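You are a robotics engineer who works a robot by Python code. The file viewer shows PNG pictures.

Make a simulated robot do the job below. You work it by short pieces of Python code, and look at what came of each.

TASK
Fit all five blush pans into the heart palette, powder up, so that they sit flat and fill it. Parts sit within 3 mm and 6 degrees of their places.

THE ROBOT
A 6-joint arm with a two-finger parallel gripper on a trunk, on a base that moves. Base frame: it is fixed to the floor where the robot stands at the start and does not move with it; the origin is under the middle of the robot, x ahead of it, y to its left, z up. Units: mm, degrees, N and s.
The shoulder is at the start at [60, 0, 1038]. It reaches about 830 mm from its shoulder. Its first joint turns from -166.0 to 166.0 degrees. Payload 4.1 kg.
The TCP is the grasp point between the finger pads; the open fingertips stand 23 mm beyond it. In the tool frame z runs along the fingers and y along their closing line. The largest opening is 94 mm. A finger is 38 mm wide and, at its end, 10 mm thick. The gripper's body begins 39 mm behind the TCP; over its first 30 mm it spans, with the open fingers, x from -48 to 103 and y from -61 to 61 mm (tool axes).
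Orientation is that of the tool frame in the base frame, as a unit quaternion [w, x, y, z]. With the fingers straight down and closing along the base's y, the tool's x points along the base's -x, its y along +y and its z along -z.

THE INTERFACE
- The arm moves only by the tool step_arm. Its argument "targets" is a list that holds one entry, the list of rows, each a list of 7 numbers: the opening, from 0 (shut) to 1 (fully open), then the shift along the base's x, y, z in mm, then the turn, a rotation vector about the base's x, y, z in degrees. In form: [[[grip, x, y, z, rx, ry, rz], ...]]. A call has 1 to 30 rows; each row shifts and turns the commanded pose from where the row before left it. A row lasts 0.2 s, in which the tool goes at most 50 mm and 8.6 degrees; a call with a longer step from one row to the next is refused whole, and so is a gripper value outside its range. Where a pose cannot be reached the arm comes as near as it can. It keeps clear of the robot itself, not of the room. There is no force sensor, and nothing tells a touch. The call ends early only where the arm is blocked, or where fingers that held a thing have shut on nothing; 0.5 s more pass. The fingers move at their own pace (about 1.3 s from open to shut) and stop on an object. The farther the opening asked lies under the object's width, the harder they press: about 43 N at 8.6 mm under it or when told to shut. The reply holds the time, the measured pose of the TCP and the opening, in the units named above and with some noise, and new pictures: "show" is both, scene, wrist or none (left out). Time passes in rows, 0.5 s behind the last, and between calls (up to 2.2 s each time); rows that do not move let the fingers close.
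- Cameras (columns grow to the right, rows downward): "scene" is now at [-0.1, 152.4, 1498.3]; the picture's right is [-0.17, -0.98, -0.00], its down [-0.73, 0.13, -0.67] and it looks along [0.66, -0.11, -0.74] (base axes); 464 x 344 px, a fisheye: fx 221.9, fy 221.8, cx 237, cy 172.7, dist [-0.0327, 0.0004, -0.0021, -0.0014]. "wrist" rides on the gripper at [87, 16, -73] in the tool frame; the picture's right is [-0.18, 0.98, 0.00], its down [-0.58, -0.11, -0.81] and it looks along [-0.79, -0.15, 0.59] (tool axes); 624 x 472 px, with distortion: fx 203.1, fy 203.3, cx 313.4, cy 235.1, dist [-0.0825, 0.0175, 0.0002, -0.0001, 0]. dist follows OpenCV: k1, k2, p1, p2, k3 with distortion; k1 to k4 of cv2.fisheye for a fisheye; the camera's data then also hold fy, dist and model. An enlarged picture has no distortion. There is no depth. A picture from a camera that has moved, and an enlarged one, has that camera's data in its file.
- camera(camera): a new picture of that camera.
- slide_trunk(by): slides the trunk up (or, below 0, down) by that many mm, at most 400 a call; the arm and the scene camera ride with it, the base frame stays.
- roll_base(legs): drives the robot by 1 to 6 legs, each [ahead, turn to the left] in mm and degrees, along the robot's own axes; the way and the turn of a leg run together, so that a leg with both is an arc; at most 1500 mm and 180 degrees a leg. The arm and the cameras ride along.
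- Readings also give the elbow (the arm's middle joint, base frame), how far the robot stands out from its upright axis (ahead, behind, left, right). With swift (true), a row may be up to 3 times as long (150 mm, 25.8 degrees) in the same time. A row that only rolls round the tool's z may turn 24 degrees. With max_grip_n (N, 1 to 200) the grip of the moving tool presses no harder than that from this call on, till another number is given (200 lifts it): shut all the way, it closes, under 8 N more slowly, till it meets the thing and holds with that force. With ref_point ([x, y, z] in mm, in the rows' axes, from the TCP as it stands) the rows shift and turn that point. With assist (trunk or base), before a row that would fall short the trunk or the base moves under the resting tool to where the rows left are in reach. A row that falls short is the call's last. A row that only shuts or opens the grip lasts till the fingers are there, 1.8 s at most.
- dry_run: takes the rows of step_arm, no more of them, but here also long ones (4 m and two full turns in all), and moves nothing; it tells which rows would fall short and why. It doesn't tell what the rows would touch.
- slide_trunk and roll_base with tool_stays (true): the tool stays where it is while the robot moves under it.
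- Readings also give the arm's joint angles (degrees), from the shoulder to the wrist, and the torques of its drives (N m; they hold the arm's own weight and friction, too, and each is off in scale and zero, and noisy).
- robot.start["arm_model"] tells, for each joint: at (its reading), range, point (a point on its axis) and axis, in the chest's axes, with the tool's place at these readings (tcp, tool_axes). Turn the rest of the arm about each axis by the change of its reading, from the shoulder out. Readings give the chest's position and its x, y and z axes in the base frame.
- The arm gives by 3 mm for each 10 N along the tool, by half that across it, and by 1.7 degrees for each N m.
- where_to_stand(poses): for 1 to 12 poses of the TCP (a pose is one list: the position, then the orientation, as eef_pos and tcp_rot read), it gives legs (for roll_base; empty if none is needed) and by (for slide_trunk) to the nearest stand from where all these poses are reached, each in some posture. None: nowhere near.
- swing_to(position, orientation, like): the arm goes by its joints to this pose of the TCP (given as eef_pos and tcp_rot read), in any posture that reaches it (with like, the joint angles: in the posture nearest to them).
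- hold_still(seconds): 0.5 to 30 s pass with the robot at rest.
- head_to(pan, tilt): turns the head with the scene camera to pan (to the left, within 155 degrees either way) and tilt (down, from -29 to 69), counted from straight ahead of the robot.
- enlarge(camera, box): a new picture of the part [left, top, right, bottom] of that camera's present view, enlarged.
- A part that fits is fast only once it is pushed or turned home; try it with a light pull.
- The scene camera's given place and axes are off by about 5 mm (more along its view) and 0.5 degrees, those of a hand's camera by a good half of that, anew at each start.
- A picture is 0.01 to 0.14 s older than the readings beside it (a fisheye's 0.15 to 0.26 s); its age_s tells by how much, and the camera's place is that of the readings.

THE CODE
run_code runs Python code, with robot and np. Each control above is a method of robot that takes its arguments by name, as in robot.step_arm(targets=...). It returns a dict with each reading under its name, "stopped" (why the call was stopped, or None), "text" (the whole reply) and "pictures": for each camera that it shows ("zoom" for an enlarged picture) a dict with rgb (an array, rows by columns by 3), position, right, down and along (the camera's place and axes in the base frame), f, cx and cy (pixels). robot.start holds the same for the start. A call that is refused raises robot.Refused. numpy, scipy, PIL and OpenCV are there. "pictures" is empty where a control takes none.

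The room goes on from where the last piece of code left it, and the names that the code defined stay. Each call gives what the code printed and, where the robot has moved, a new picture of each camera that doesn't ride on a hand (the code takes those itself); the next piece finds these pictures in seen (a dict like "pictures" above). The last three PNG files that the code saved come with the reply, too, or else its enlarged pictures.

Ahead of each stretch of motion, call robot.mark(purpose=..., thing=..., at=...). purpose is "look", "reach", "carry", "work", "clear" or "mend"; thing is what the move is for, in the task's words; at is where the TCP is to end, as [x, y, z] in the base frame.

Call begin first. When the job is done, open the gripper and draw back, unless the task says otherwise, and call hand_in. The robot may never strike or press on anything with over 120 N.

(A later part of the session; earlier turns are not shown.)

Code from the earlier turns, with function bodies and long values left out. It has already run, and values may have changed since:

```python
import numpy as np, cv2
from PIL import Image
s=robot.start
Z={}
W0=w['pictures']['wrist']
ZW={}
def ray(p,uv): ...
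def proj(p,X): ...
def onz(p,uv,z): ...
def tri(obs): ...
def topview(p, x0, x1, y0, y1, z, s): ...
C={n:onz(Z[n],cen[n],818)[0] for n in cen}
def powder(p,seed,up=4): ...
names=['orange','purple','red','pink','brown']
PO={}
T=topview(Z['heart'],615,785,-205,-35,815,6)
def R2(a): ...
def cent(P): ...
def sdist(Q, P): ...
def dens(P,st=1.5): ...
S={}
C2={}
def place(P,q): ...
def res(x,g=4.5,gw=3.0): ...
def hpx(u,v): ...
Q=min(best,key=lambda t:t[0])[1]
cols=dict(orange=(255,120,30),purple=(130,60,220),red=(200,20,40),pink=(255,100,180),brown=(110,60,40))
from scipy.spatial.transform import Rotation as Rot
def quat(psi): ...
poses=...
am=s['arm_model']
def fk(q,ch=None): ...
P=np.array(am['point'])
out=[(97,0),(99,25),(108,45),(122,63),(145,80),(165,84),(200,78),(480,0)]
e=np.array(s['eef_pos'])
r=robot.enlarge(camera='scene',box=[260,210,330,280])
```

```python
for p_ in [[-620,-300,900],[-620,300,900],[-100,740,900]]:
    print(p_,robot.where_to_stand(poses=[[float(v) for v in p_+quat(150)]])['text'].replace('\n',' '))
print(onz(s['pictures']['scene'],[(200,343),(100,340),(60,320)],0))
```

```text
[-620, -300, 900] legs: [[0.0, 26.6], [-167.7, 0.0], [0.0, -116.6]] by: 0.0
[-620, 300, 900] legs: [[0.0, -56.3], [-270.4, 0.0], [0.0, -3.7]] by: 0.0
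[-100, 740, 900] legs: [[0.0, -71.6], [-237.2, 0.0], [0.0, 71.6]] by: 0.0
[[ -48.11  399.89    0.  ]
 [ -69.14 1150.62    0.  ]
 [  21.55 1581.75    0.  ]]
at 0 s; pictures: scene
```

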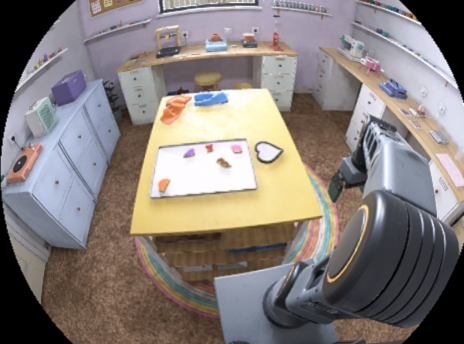

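```python
robot.mark(purpose='reach',thing='blush pans',at=[262,-115,1085])
r=robot.roll_base(legs=[[0,78],[90,0],[0,-81.8]])
print(r['text'])
```

```text
clock: 8.0
eef_pos: [260.5, -113.1, 1085.2]
tcp_rot: [0.0, 0.032, 0.999, -0.001]
opening: 94.4
joint angles: [41.1, -14.6, 0.0, 126.7, -0.5, 68.3, -40.9]
joint torques: [-0.89, -4.99, -0.56, -6.52, -0.13, 0.0, 0.15]
elbow: [45.1, 115.3, 1347.4]
trunk travel left (down, up): [-468.0, 122.0]
robot x, y, heading: [17.7, 91.1, -3.6]
stands out: [309.0, 261.0, 276.0, 268.0]
chest position: [3.1, 88.6, 1040.8]
chest axes: [[0.9977, -0.0661, 0.013], [0.0661, 0.9978, -0.0001], [-0.013, 0.0009, 0.9999]]
head pan, tilt: [-10.0, 48.8]
at 8 s; pictures: scene
```

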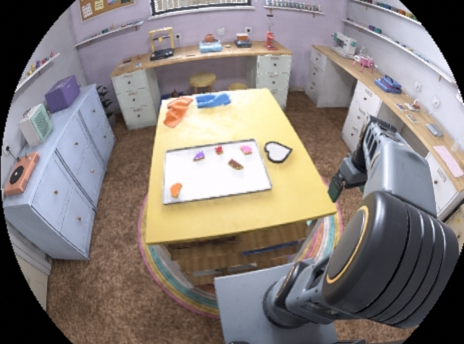

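```python
robot.mark(purpose='reach',thing='blush pans',at=[328,-117,1085])
r=robot.roll_base(legs=[[68,0]])
print(r['text'])
def zoom_at(cam,X,h,p=None):
    if p is None: p=robot.camera(camera=cam)['pictures'][cam]
    u,v=proj(p,X)[0]
    hh,ww=p['rgb'].shape[:2]
    hx=h*(624/471 if cam=='wrist' else 1)
    b=[max(0,u-hx),max(0,v-h),min(ww,u+hx),min(hh,v+h)]
    return robot.enlarge(camera=cam,box=[int(round(t)) for t in b])['pictures']['zoom']
ps=robot.camera(camera='scene')['pictures']['scene']
Z2={n:zoom_at('scene',C[n],20,ps) for n in C}
tv={n:topview(Z2[n],C[n][0]-85,C[n][0]+85,C[n][1]-85,C[n][1]+85,818 if n!='heart' else 815,3)[:510,:510] for n in C}
M=np.vstack([np.hstack([tv[n] for n in ['orange','purple','red']]),np.hstack([tv[n] for n in ['pink','brown','heart']])])
Image.fromarray(M).save('m.png')
W1=robot.camera(camera='wrist')['pictures']['wrist']
Image.fromarray(W1['rgb']).save('a.png')
for n in names:
    c=powder(Z2[n],proj(Z2[n],[*C2[n],818])[0]);P=onz(Z2[n],c,818)[:,:2];print(n,cent(P),cent(PO[n]),Z2[n]['position'])
```

```text
clock: 9.1
eef_pos: [330.6, -116.5, 1086.2]
tcp_rot: [0.001, 0.031, 1.0, -0.001]
opening: 94.4
joint angles: [40.9, -14.6, 0.0, 126.7, -0.5, 68.3, -40.7]
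joint torques: [-0.03, -4.72, -0.47, -6.24, 0.01, -0.13, 0.05]
elbow: [115.6, 111.3, 1349.6]
trunk travel left (down, up): [-468.0, 122.0]
robot x, y, heading: [87.1, 84.9, -3.5]
stands out: [309.0, 265.0, 276.0, 268.0]
chest position: [72.1, 84.5, 1040.3]
chest axes: [[0.998, -0.0624, 0.0139], [0.0624, 0.998, -0.0001], [-0.0139, 0.0009, 0.9999]]
head pan, tilt: [-10.0, 48.8]
orange [589.38 360.  ] [593.05 357.61] [  93.6  236.2 1498.3]
purple [760.88 239.43] [763.4  236.74] [  93.6  236.2 1498.3]
red [777.42 146.88] [779.45 144.49] [  93.6  236.2 1498.3]
pink [750.49  23.57] [752.27  21.71] [  93.6  236.2 1498.3]
brown [670.57  96.65] [673.01  94.88] [  93.6  236.2 1498.3]
at 9 s; pictures: scene, m.png, a.png
```

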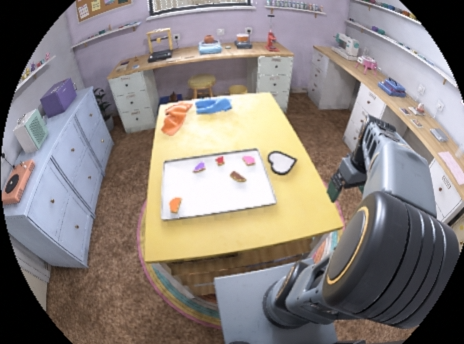

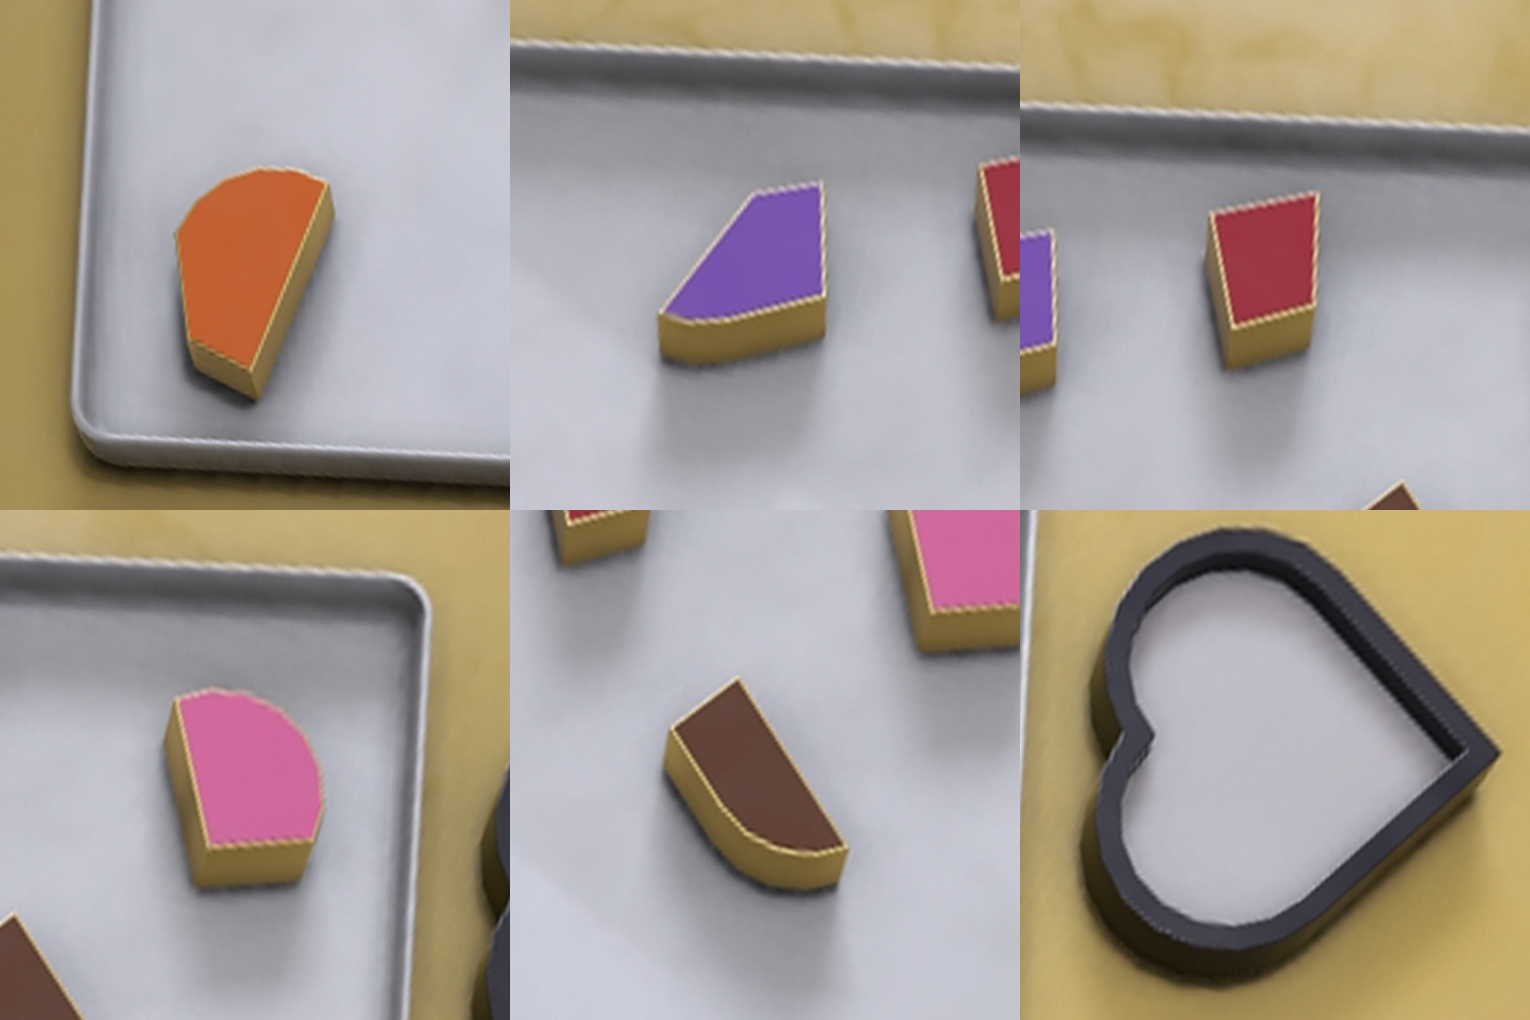

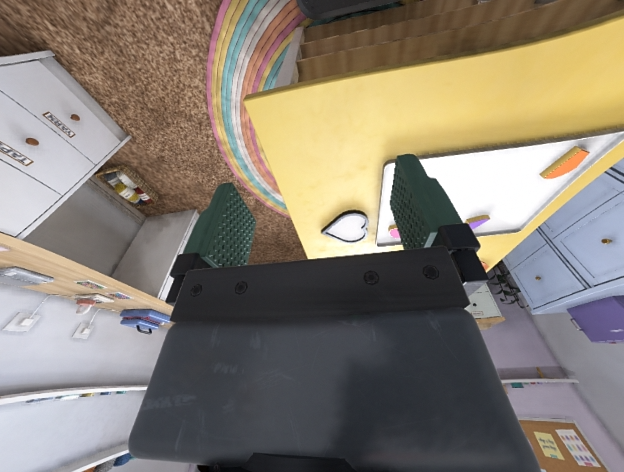

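```python
for i in range(4):
    w=robot.camera(camera='wrist'); p=w['pictures']['wrist']; print(p['position'],p['along']*1000,list(w.keys()) if i==0 else '')
ZW1={n:zoom_at('wrist',C[n],26,W1) for n in ['heart','orange','purple','pink']}
Image.fromarray(np.hstack([cv2.resize(ZW1[n]['rgb'][60:420,100:530],None,fx=2,fy=2,interpolation=cv2.INTER_CUBIC) for n in ['heart','orange']])).save('a.png')
Image.fromarray(np.hstack([cv2.resize(Z2[n]['rgb'][100:370,100:370],None,fx=3,fy=3,interpolation=cv2.INTER_CUBIC) for n in ['heart','purple']])).save('b.png')
```

```text
[ 243.3  -95.5 1157.2] [ 784.4 -198.6 -587.6] ['stopped', 'text', 'taken', 'pictures']
[ 243.3  -95.5 1157.2] [ 784.4 -198.6 -587.6] 
[ 243.3  -95.5 1157.2] [ 784.4 -198.6 -587.6] 
[ 243.3  -95.5 1157.2] [ 784.4 -198.6 -587.6]
at 9 s; pictures: a.png, b.png
```

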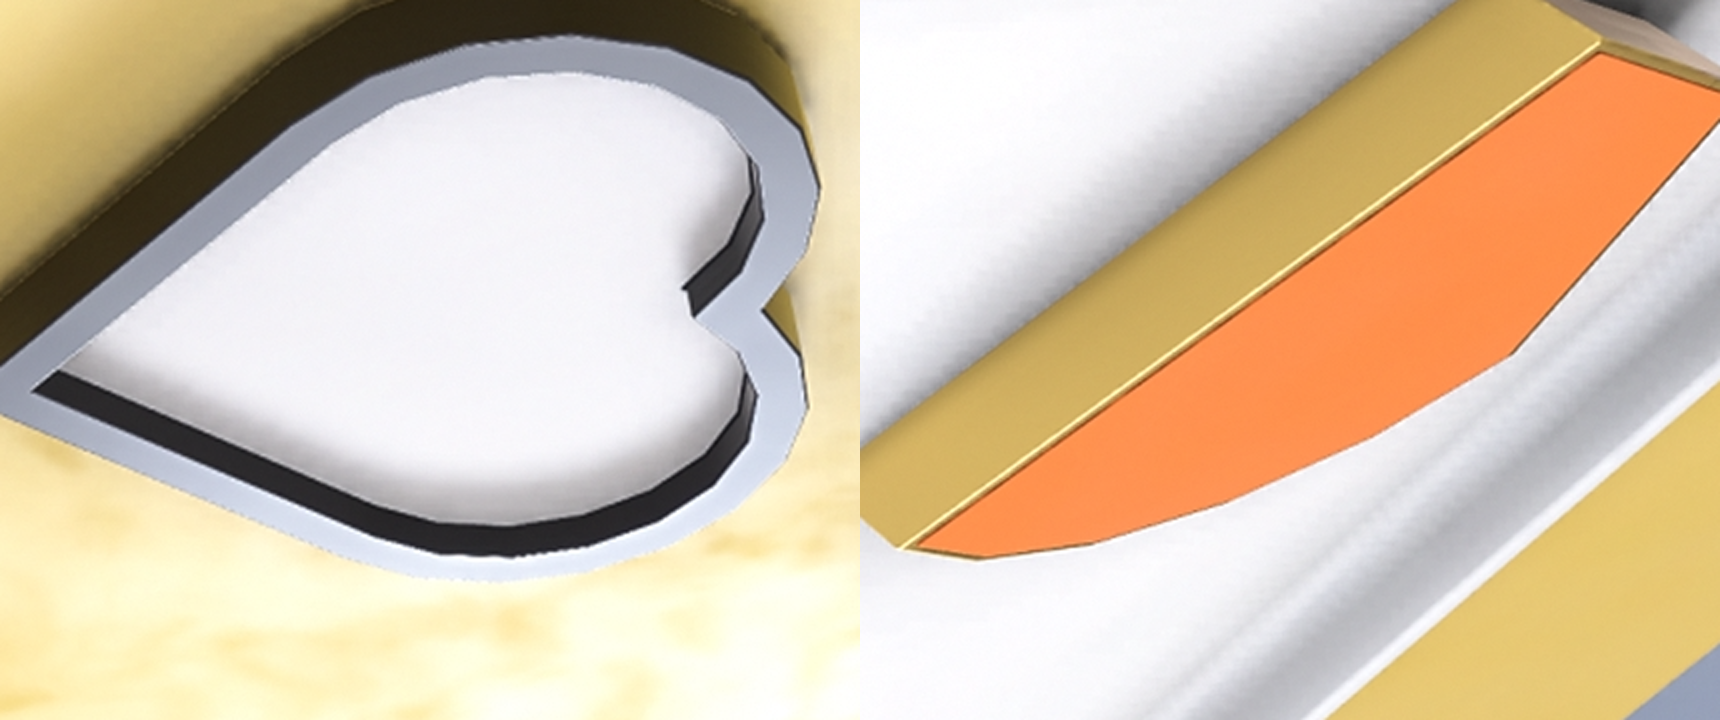

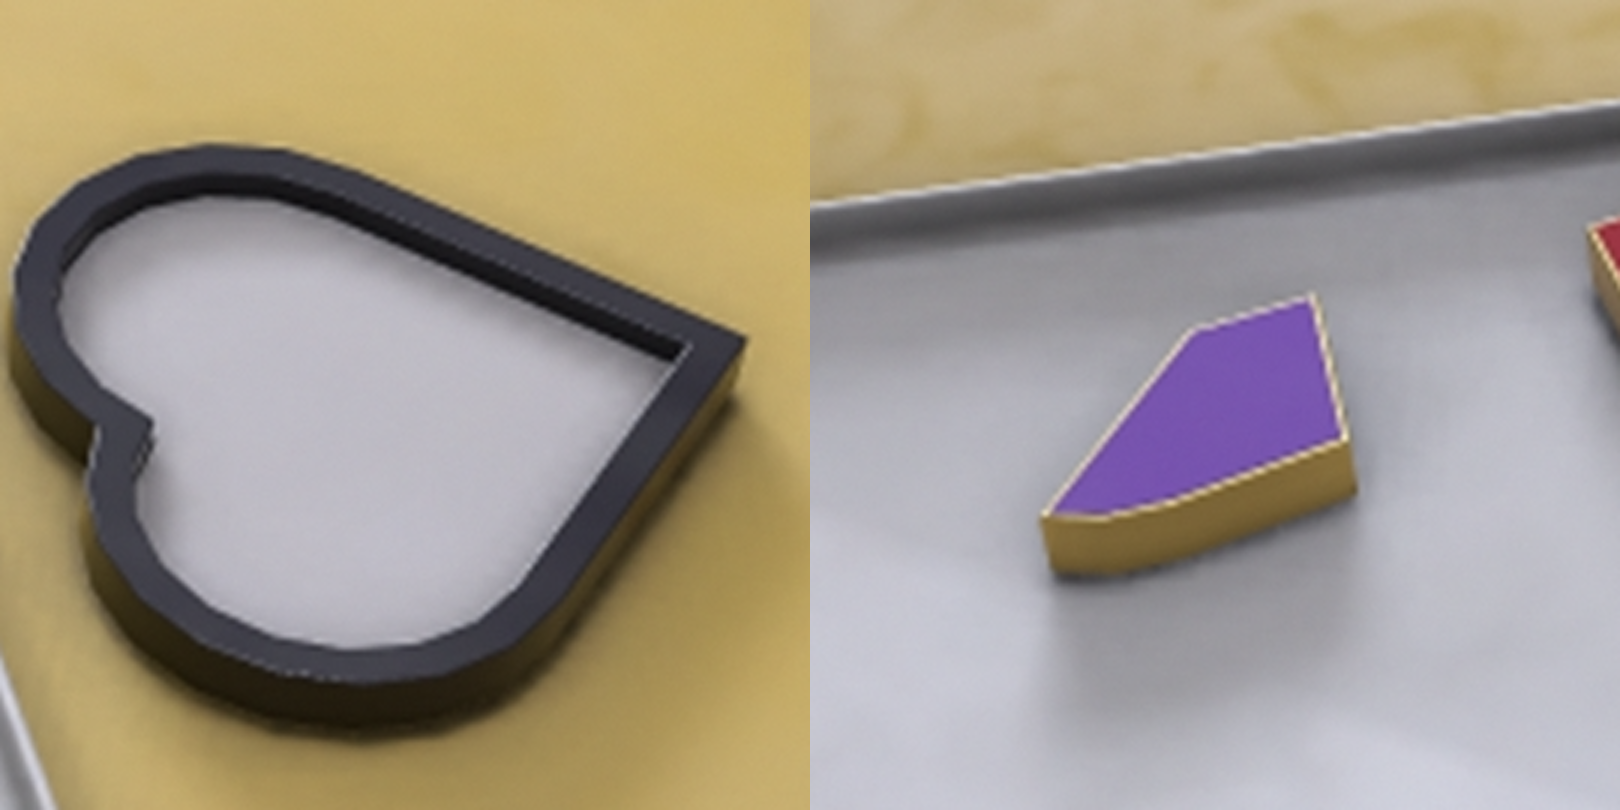

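```python
def height(p,top,bot,ztop):
    X=onz(p,top,ztop)[0]
    hs=np.arange(0,30,.05);e=np.linalg.norm(proj(p,X-hs[:,None]*[0,0,1])-bot,axis=1);return hs[e.argmin()],e.min()
f2=lambda u,v:((u+.5)/2-.5+100,(v+.5)/2-.5+60)
print('rim depth',height(ZW1['heart'],f2(695,317),f2(683,289),815))
print('pal h',height(ZW['heart'],(142,291),(140,266),815))
print('pan h',height(ZW['orange'],(785-624,310),(755-624,282),820),height(ZW['orange'],(1027-624,164),(998-624,134),820))
f3=lambda u,v:((u+.5)/3-.5+100,(v+.5)/3-.5+100)
print('pan h',height(Z2['purple'],f3(1347-810,438),f3(1357-810,493),818))
print('cusp',tri([(ZW1['heart'],f2(695,317)),(Z2['heart'],f3(154,420))]))
print('tip',tri([(ZW1['heart'],f2(33,391)),(Z2['heart'],f3(690,344))]))
def offs(P,d):
    # outward offset of a polygon
    E=np.roll(P,-1,0)-P;E/=np.linalg.norm(E,axis=1)[:,None]
    sg=np.sign(cv2.contourArea(P.astype(np.float32),True));N=sg*np.stack([E[:,1],-E[:,0]],1);N0=np.roll(N,1,0)
    return P+d*(N+N0)/(1+(N*N0).sum(1))[:,None]
def edges_(P):
    for a,b in zip(P,np.roll(P,-1,0)):
        e=b-a
        if np.linalg.norm(e)>6: print('   ',a,round(np.linalg.norm(e),1),round(np.degrees(np.arctan2(e[1],e[0])),1))
for i,n in enumerate(names):
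    print(n);edges_(place(S[n],Q[i]))
def fingers(P,c,psi,ox,op=0):
    ex=R2(psi)@[-1,0];ey=R2(psi)@[0,1]
    y=(P-c)@ey; t=c+ey*(y.max()+y.min())/2+ex*ox; w=y.max()-y.min()
    return t,w,[np.array([t+ex*a+ey*sg*(w/2+b) for a,b in [(-19,0),(19,0),(19,10+op),(-19,10+op)]]) for sg in (1,-1)]
def plan_img(plan):
    ims=[];T2=T.copy()
    px=lambda P:np.stack([(-35-P[:,1])*6,(785-P[:,0])*6],1).astype(np.int32)
    for n,psi,ox in plan:
        i=names.index(n);P=place(offs(S[n],1.1),Q[i]);cv2.fillPoly(T2,[px(P)],cols[n])
        t,w,F=fingers(P,Q[i][:2],psi,ox,3);T3=T2.copy();print(n,t,w)
        for f in F: cv2.polylines(T3,[px(f)],True,(0,255,0),3)
        ims.append(cv2.resize(T3,(510,510),interpolation=cv2.INTER_AREA))
    while len(ims)<6: ims.append(ims[-1]*0)
    return np.vstack([np.hstack(ims[:3]),np.hstack(ims[3:])])
Image.fromarray(plan_img([('purple',-49,0),('pink',72,-3),('red',-46,0),('brown',41.6,0),('orange',41.6,0),('orange',-54,0)])).save('a.png')
```

```text
rim depth (np.float64(5.65), np.float64(3.4112635237352005))
pal h (np.float64(12.950000000000001), np.float64(0.2794143949998006))
pan h (np.float64(14.700000000000001), np.float64(1.629247384418274)) (np.float64(12.700000000000001), np.float64(5.344473901624842))
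pan h (np.float64(14.700000000000001), np.float64(0.33005239091767696))
cusp (array([709.07, -75.14, 814.23]), [np.float64(2.0228444306135818), np.float64(2.0228444306135724)])
tip (array([ 704.48, -179.11,  813.44]), [np.float64(2.4572727992874643), np.float64(2.4572727992875123)])
orange
    [755.53 -78.  ] 10.1 152.1
    [746.6  -73.27] 11.4 171.7
    [735.33 -71.62] 12.2 -169.1
    [723.38 -73.92] 12.1 -148.1
    [713.14 -80.3 ] 34.0 -109.3
    [ 702.72 -114.55] 19.3 -53.2
    [ 716.1  -129.99] 63.6 42.1
    [762.58 -84.92] 7.0 131.7
purple
    [ 710.99 -132.58] 19.8 126.6
    [ 697.5  -115.73] 45.3 169.7
    [ 653.53 -116.33] 11.1 -58.2
    [ 659.41 -125.8 ] 31.8 -47.8
    [ 681.9  -149.34] 24.7 28.5
    [ 703.65 -137.53] 7.4 31.2
red
    [ 685.73 -154.85] 27.7 -48.0
    [ 709.13 -176.26] 31.6 41.7
    [ 732.36 -152.54] 21.6 136.5
    [ 710.66 -138.29] 29.1 -150.6
pink
    [ 651.82 -103.24] 39.5 -9.9
    [ 690.75 -110.07] 6.0 -9.0
    [ 698.55 -110.45] 31.9 71.7
    [705.02 -76.49] 6.3 144.4
    [699.91 -72.83] 8.6 162.0
    [688.55 -69.5 ] 11.3 -177.6
    [677.25 -69.97] 11.8 -158.4
    [666.32 -74.29] 11.6 -138.0
    [657.69 -82.07] 7.3 -120.4
    [653.99 -88.37] 7.0 -109.1
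    [651.69 -94.99] 7.3 -96.8
brown
    [ 737.35 -150.99] 28.0 41.6
    [ 758.3  -132.39] 13.3 51.4
    [ 766.59 -121.99] 8.0 71.4
    [ 770.12 -110.33] 12.4 93.7
    [769.32 -97.98] 7.7 113.9
    [764.1  -92.19] 60.9 -138.0
    [ 718.62 -133.65] 25.1 -43.8
purple [ 682.9  -125.37] 38.21826680563571
pink [680.39 -86.75] 51.70103439591719
red [ 710.03 -155.4 ] 38.30716229134748
brown [ 748.34 -123.71] 28.418370885859375
orange [726.94 -94.18] 41.36876877343629
orange [729.96 -96.02] 68.04740712572602
at 9 s; pictures: a.png
```

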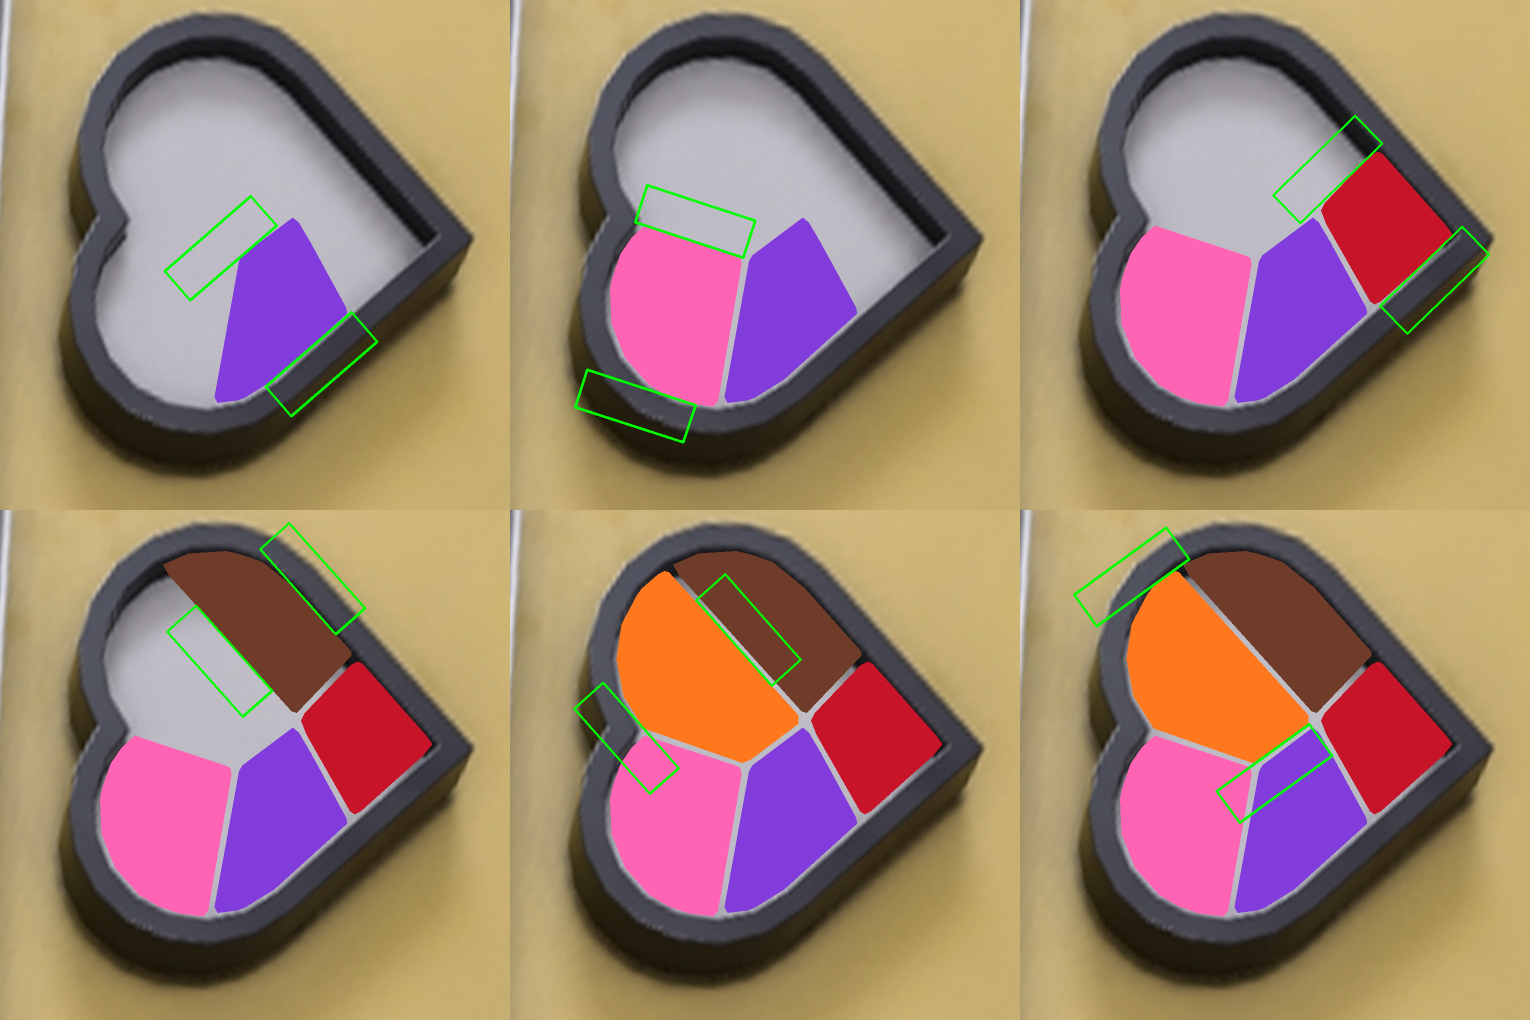

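```python
from scipy.interpolate import PchipInterpolator
last=r if 'eef_pos' in r else None
def Rq(q): return Rot.from_quat([q[1],q[2],q[3],q[0]])
def Rpsi(psi): return Rq(quat(psi))
def psi_of(Rm):
    m=Rm.as_matrix() if hasattr(Rm,'as_matrix') else Rm
    return np.degrees(np.arctan2(-m[0,1],m[1,1]))
cmd=dict(p=np.array([330.3,-116.8,1085.5]),psi=-3.6,g=1.0)
LOG=[]
def bez(ctrl,t):
    P=[np.array(c,float)[None]*np.ones((len(t),1)) for c in ctrl]
    while len(P)>1: P=[a*(1-t[:,None])+b*t[:,None] for a,b in zip(P[:-1],P[1:])]
    return P[0]
def make_rows(ctrl,g=None,vmax=42,wmax=8.3,nmin=2,tilt=(0,0),gspan=(0.1,0.7)):
    # ctrl: Bezier control points [x,y,z,psi] after the present commanded pose
    t=np.linspace(0,1,600);B=bez([[*cmd['p'],cmd['psi']]]+list(ctrl),t)
    d=np.diff(B,axis=0);c=np.maximum(np.linalg.norm(d[:,:3],axis=1)/vmax,np.abs(d[:,3])/wmax)+1e-9
    L=np.r_[0,np.cumsum(c)]
    n=nmin
    while True:
        k=np.arange(n);w=np.minimum(1,np.minimum(k+1,n-k)/2.6)
        if w.sum()>=L[-1]:break
        n+=1
    u=np.r_[0,np.cumsum(w)]/w.sum()
    Pp=np.stack([np.interp(u*L[-1],L,B[:,i]) for i in range(4)],1);D=np.diff(Pp,axis=0)
    g0=cmd['g'];g=g0 if g is None else g
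    gs=np.where(u[1:]>=gspan[0],g,g0)
    return [[float(gs[i]),*map(float,D[i,:3]),tilt[0]/n,tilt[1]/n,float(D[i,3])] for i in range(n)]
def run(rows,**kw):
    global last
    r=robot.step_arm(targets=[rows],**kw);a=np.array(rows)
    cmd['p']=cmd['p']+a[:,1:4].sum(0);cmd['psi']+=a[:,6].sum();cmd['g']=a[-1,0]
    last=r;Rm=Rq(r['tcp_rot']);LOG.append((dict(cmd),{k:v for k,v in r.items() if k!='pictures'}))
    print('n',len(rows),'cmd',cmd['p'],round(cmd['psi'],2),'meas',r['eef_pos'],round(psi_of(Rm),2),'tilt',np.degrees(Rm.as_matrix()[:2,2]),'open',r['opening'],'stopped',r['stopped'],'\n  q',r['joint angles'],'tq',r['joint torques'],'chest',r['chest position'],'t',r['clock'])
    return r
rows=make_rows([[600,90,1040,-50],[761,239,940,-76],[761,239,880,-76]],g=0.62)
print(len(rows),robot.dry_run(targets=[rows+[[0.62,0,0,-48,0,0,0]]])['text'])
```

```text
17 every row is in reach
at 9 s; pictures: scene
```

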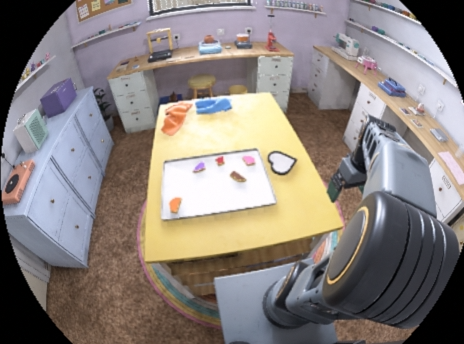

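```python
r1=last
robot.mark(purpose='reach',thing='purple blush pan',at=[761,239,835])
r=run(rows,show='wrist')
W2=r['pictures']['wrist'];print({k:v for k,v in W2.items() if k!='rgb'})
Image.fromarray(cv2.resize(W2['rgb'],None,fx=2,fy=2,interpolation=cv2.INTER_CUBIC)).save('a.png')
ZW2={'purple':zoom_at('wrist',[761,239,815],48,W2)}
print({k:v for k,v in ZW2['purple'].items() if k!='rgb'})
Image.fromarray(cv2.resize(ZW2['purple']['rgb'],None,fx=2,fy=2,interpolation=cv2.INTER_CUBIC)).save('b.png')
```

```text
n 17 cmd [761. 239. 880.] -76.0 meas [762.8, 237.6, 877.3] -76.03 tilt [0.48 0.06] open 57.6 stopped None 
  q [-17.5, 76.4, 0.0, 25.2, 0.2, 78.8, 89.9] tq [-0.48, -20.69, -0.5, -6.52, -0.06, -0.01, 0.13] chest [72.4, 84.7, 1041.3] t 13.6
{'position': array([757. , 326.7, 950.7]), 'right': array([1.  , 0.06, 0.01]), 'down': array([ 0.03, -0.59,  0.81]), 'along': array([ 0.05, -0.8 , -0.59]), 'f': 203.1, 'cx': 313.4, 'cy': 235.1, 'fy': 203.3, 'dist': array([-0.08,  0.02,  0.  , -0.  ,  0.  ]), 'model': 'radial', 'age_s': 0.05}
{'position': array([757. , 326.7, 950.7]), 'right': array([1.  , 0.06, 0.01]), 'down': array([ 0.03, -0.59,  0.81]), 'along': array([ 0.05, -0.8 , -0.59]), 'f': 948.9, 'cx': 326.0, 'cy': 602.4, 'age_s': 0.05}
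at 14 s; pictures: scene, a.png, b.png
```

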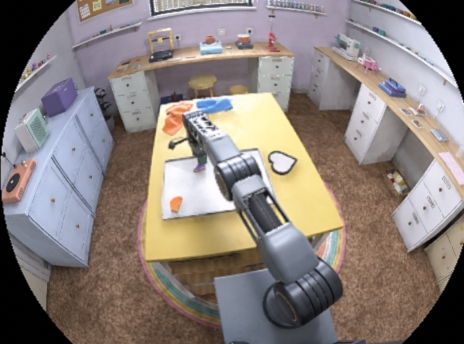

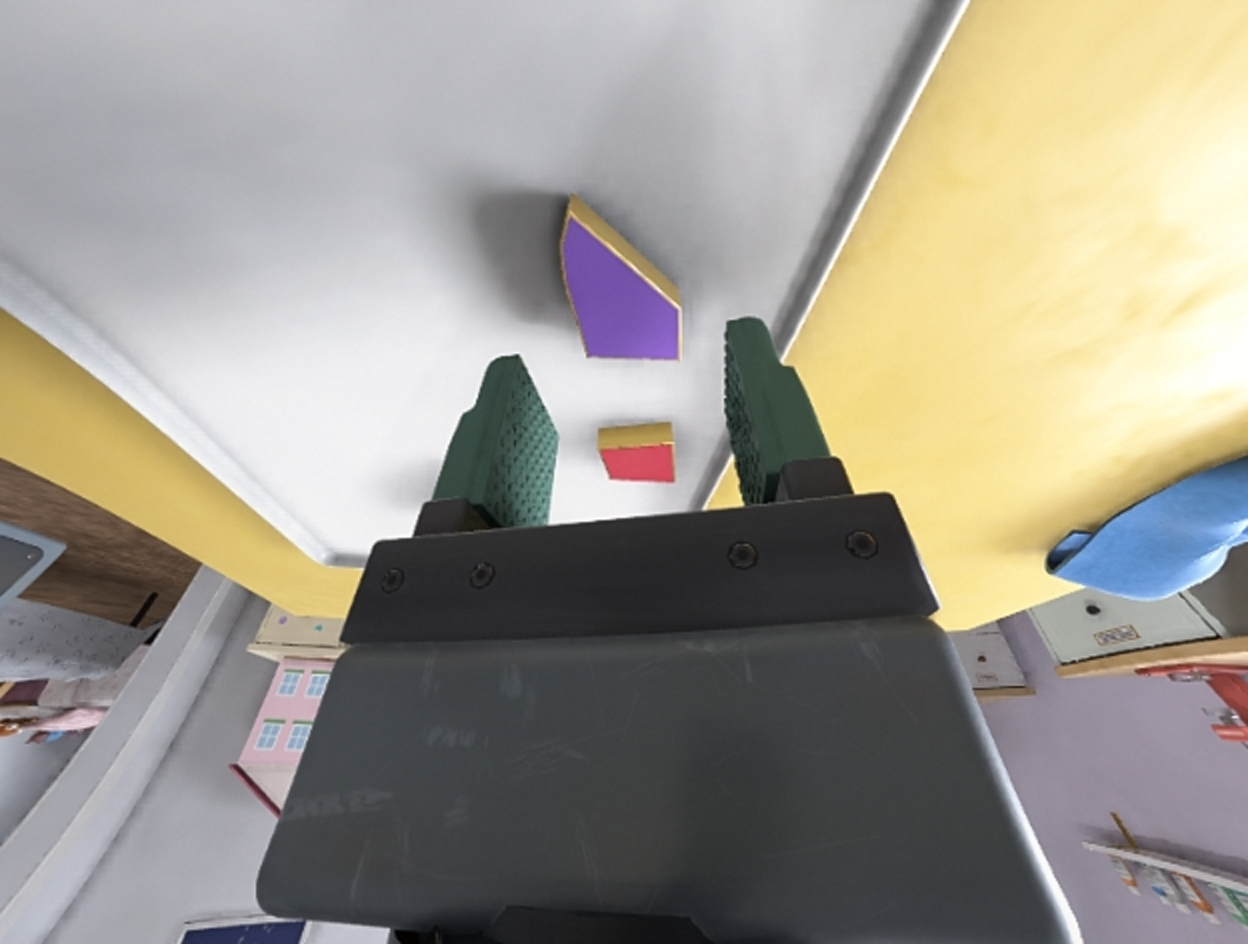

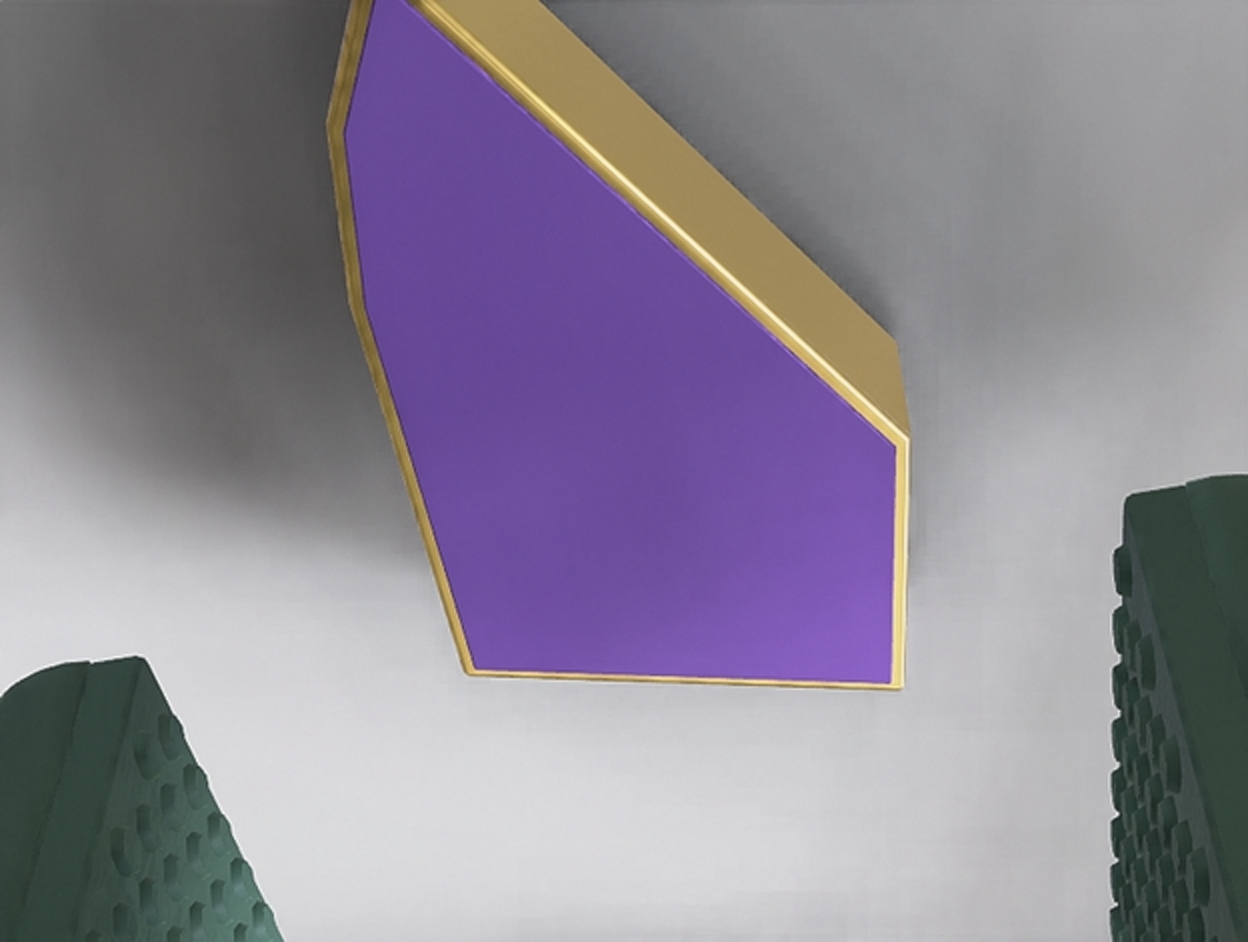

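```python
def mount(r,p):
    Rm=Rq(r['tcp_rot']).as_matrix();return Rm.T@(p['position']-r['eef_pos']),Rm.T@np.stack([p['right'],p['down'],p['along']],1)
r2=last
for rr,pp in [(s,W0),(r1,W1),(r2,W2)]:
    a,b=mount(rr,pp);print(a,(b*1000).T.ravel())
ZW2['purple']=zoom_at('wrist',[761,244,812],60,W2)
ZW2['red']=zoom_at('wrist',[778,146,812],34,W2)
ZW2['fl']=robot.enlarge(camera='wrist',box=[205,170,305,265])['pictures']['zoom']
ZW2['fr']=robot.enlarge(camera='wrist',box=[335,150,435,255])['pictures']['zoom']
ps=robot.camera(camera='scene')['pictures']['scene'];print(ps['position'],ps['along']*1000,Z2['heart']['along']*1000)
Z3={n:zoom_at('scene',C[n]+[0,0,25*(n=='purple')],20,ps) for n in ['purple','heart','orange']}
up2=lambda im,k=2:cv2.resize(im,None,fx=k,fy=k,interpolation=cv2.INTER_CUBIC)
Image.fromarray(np.hstack([ZW2['purple']['rgb'],ZW2['red']['rgb']])).save('a.png')
Image.fromarray(np.hstack([ZW2['fl']['rgb'],ZW2['fr']['rgb']])).save('b.png')
Image.fromarray(up2(Z3['purple']['rgb'])).save('c.png')
```

```text
[ 87.27  16.27 -72.4 ] [-185.97  982.53   -0.1  -580.38 -110.06 -806.8  -792.8  -149.99  590.8 ]
[ 88.29  15.41 -71.21] [-184.27  982.9    -0.72 -579.25 -109.3  -807.8  -793.98 -148.49  589.53]
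[ 87.79  16.5  -73.35] [-184.    982.87    1.97 -581.57 -107.27 -806.43 -792.46 -149.5   591.38]
[  95.4  236.2 1498.2] [ 649.4 -155.8 -744.3] [ 650.3 -155.7 -743.6]
at 14 s; pictures: a.png, b.png, c.png
```

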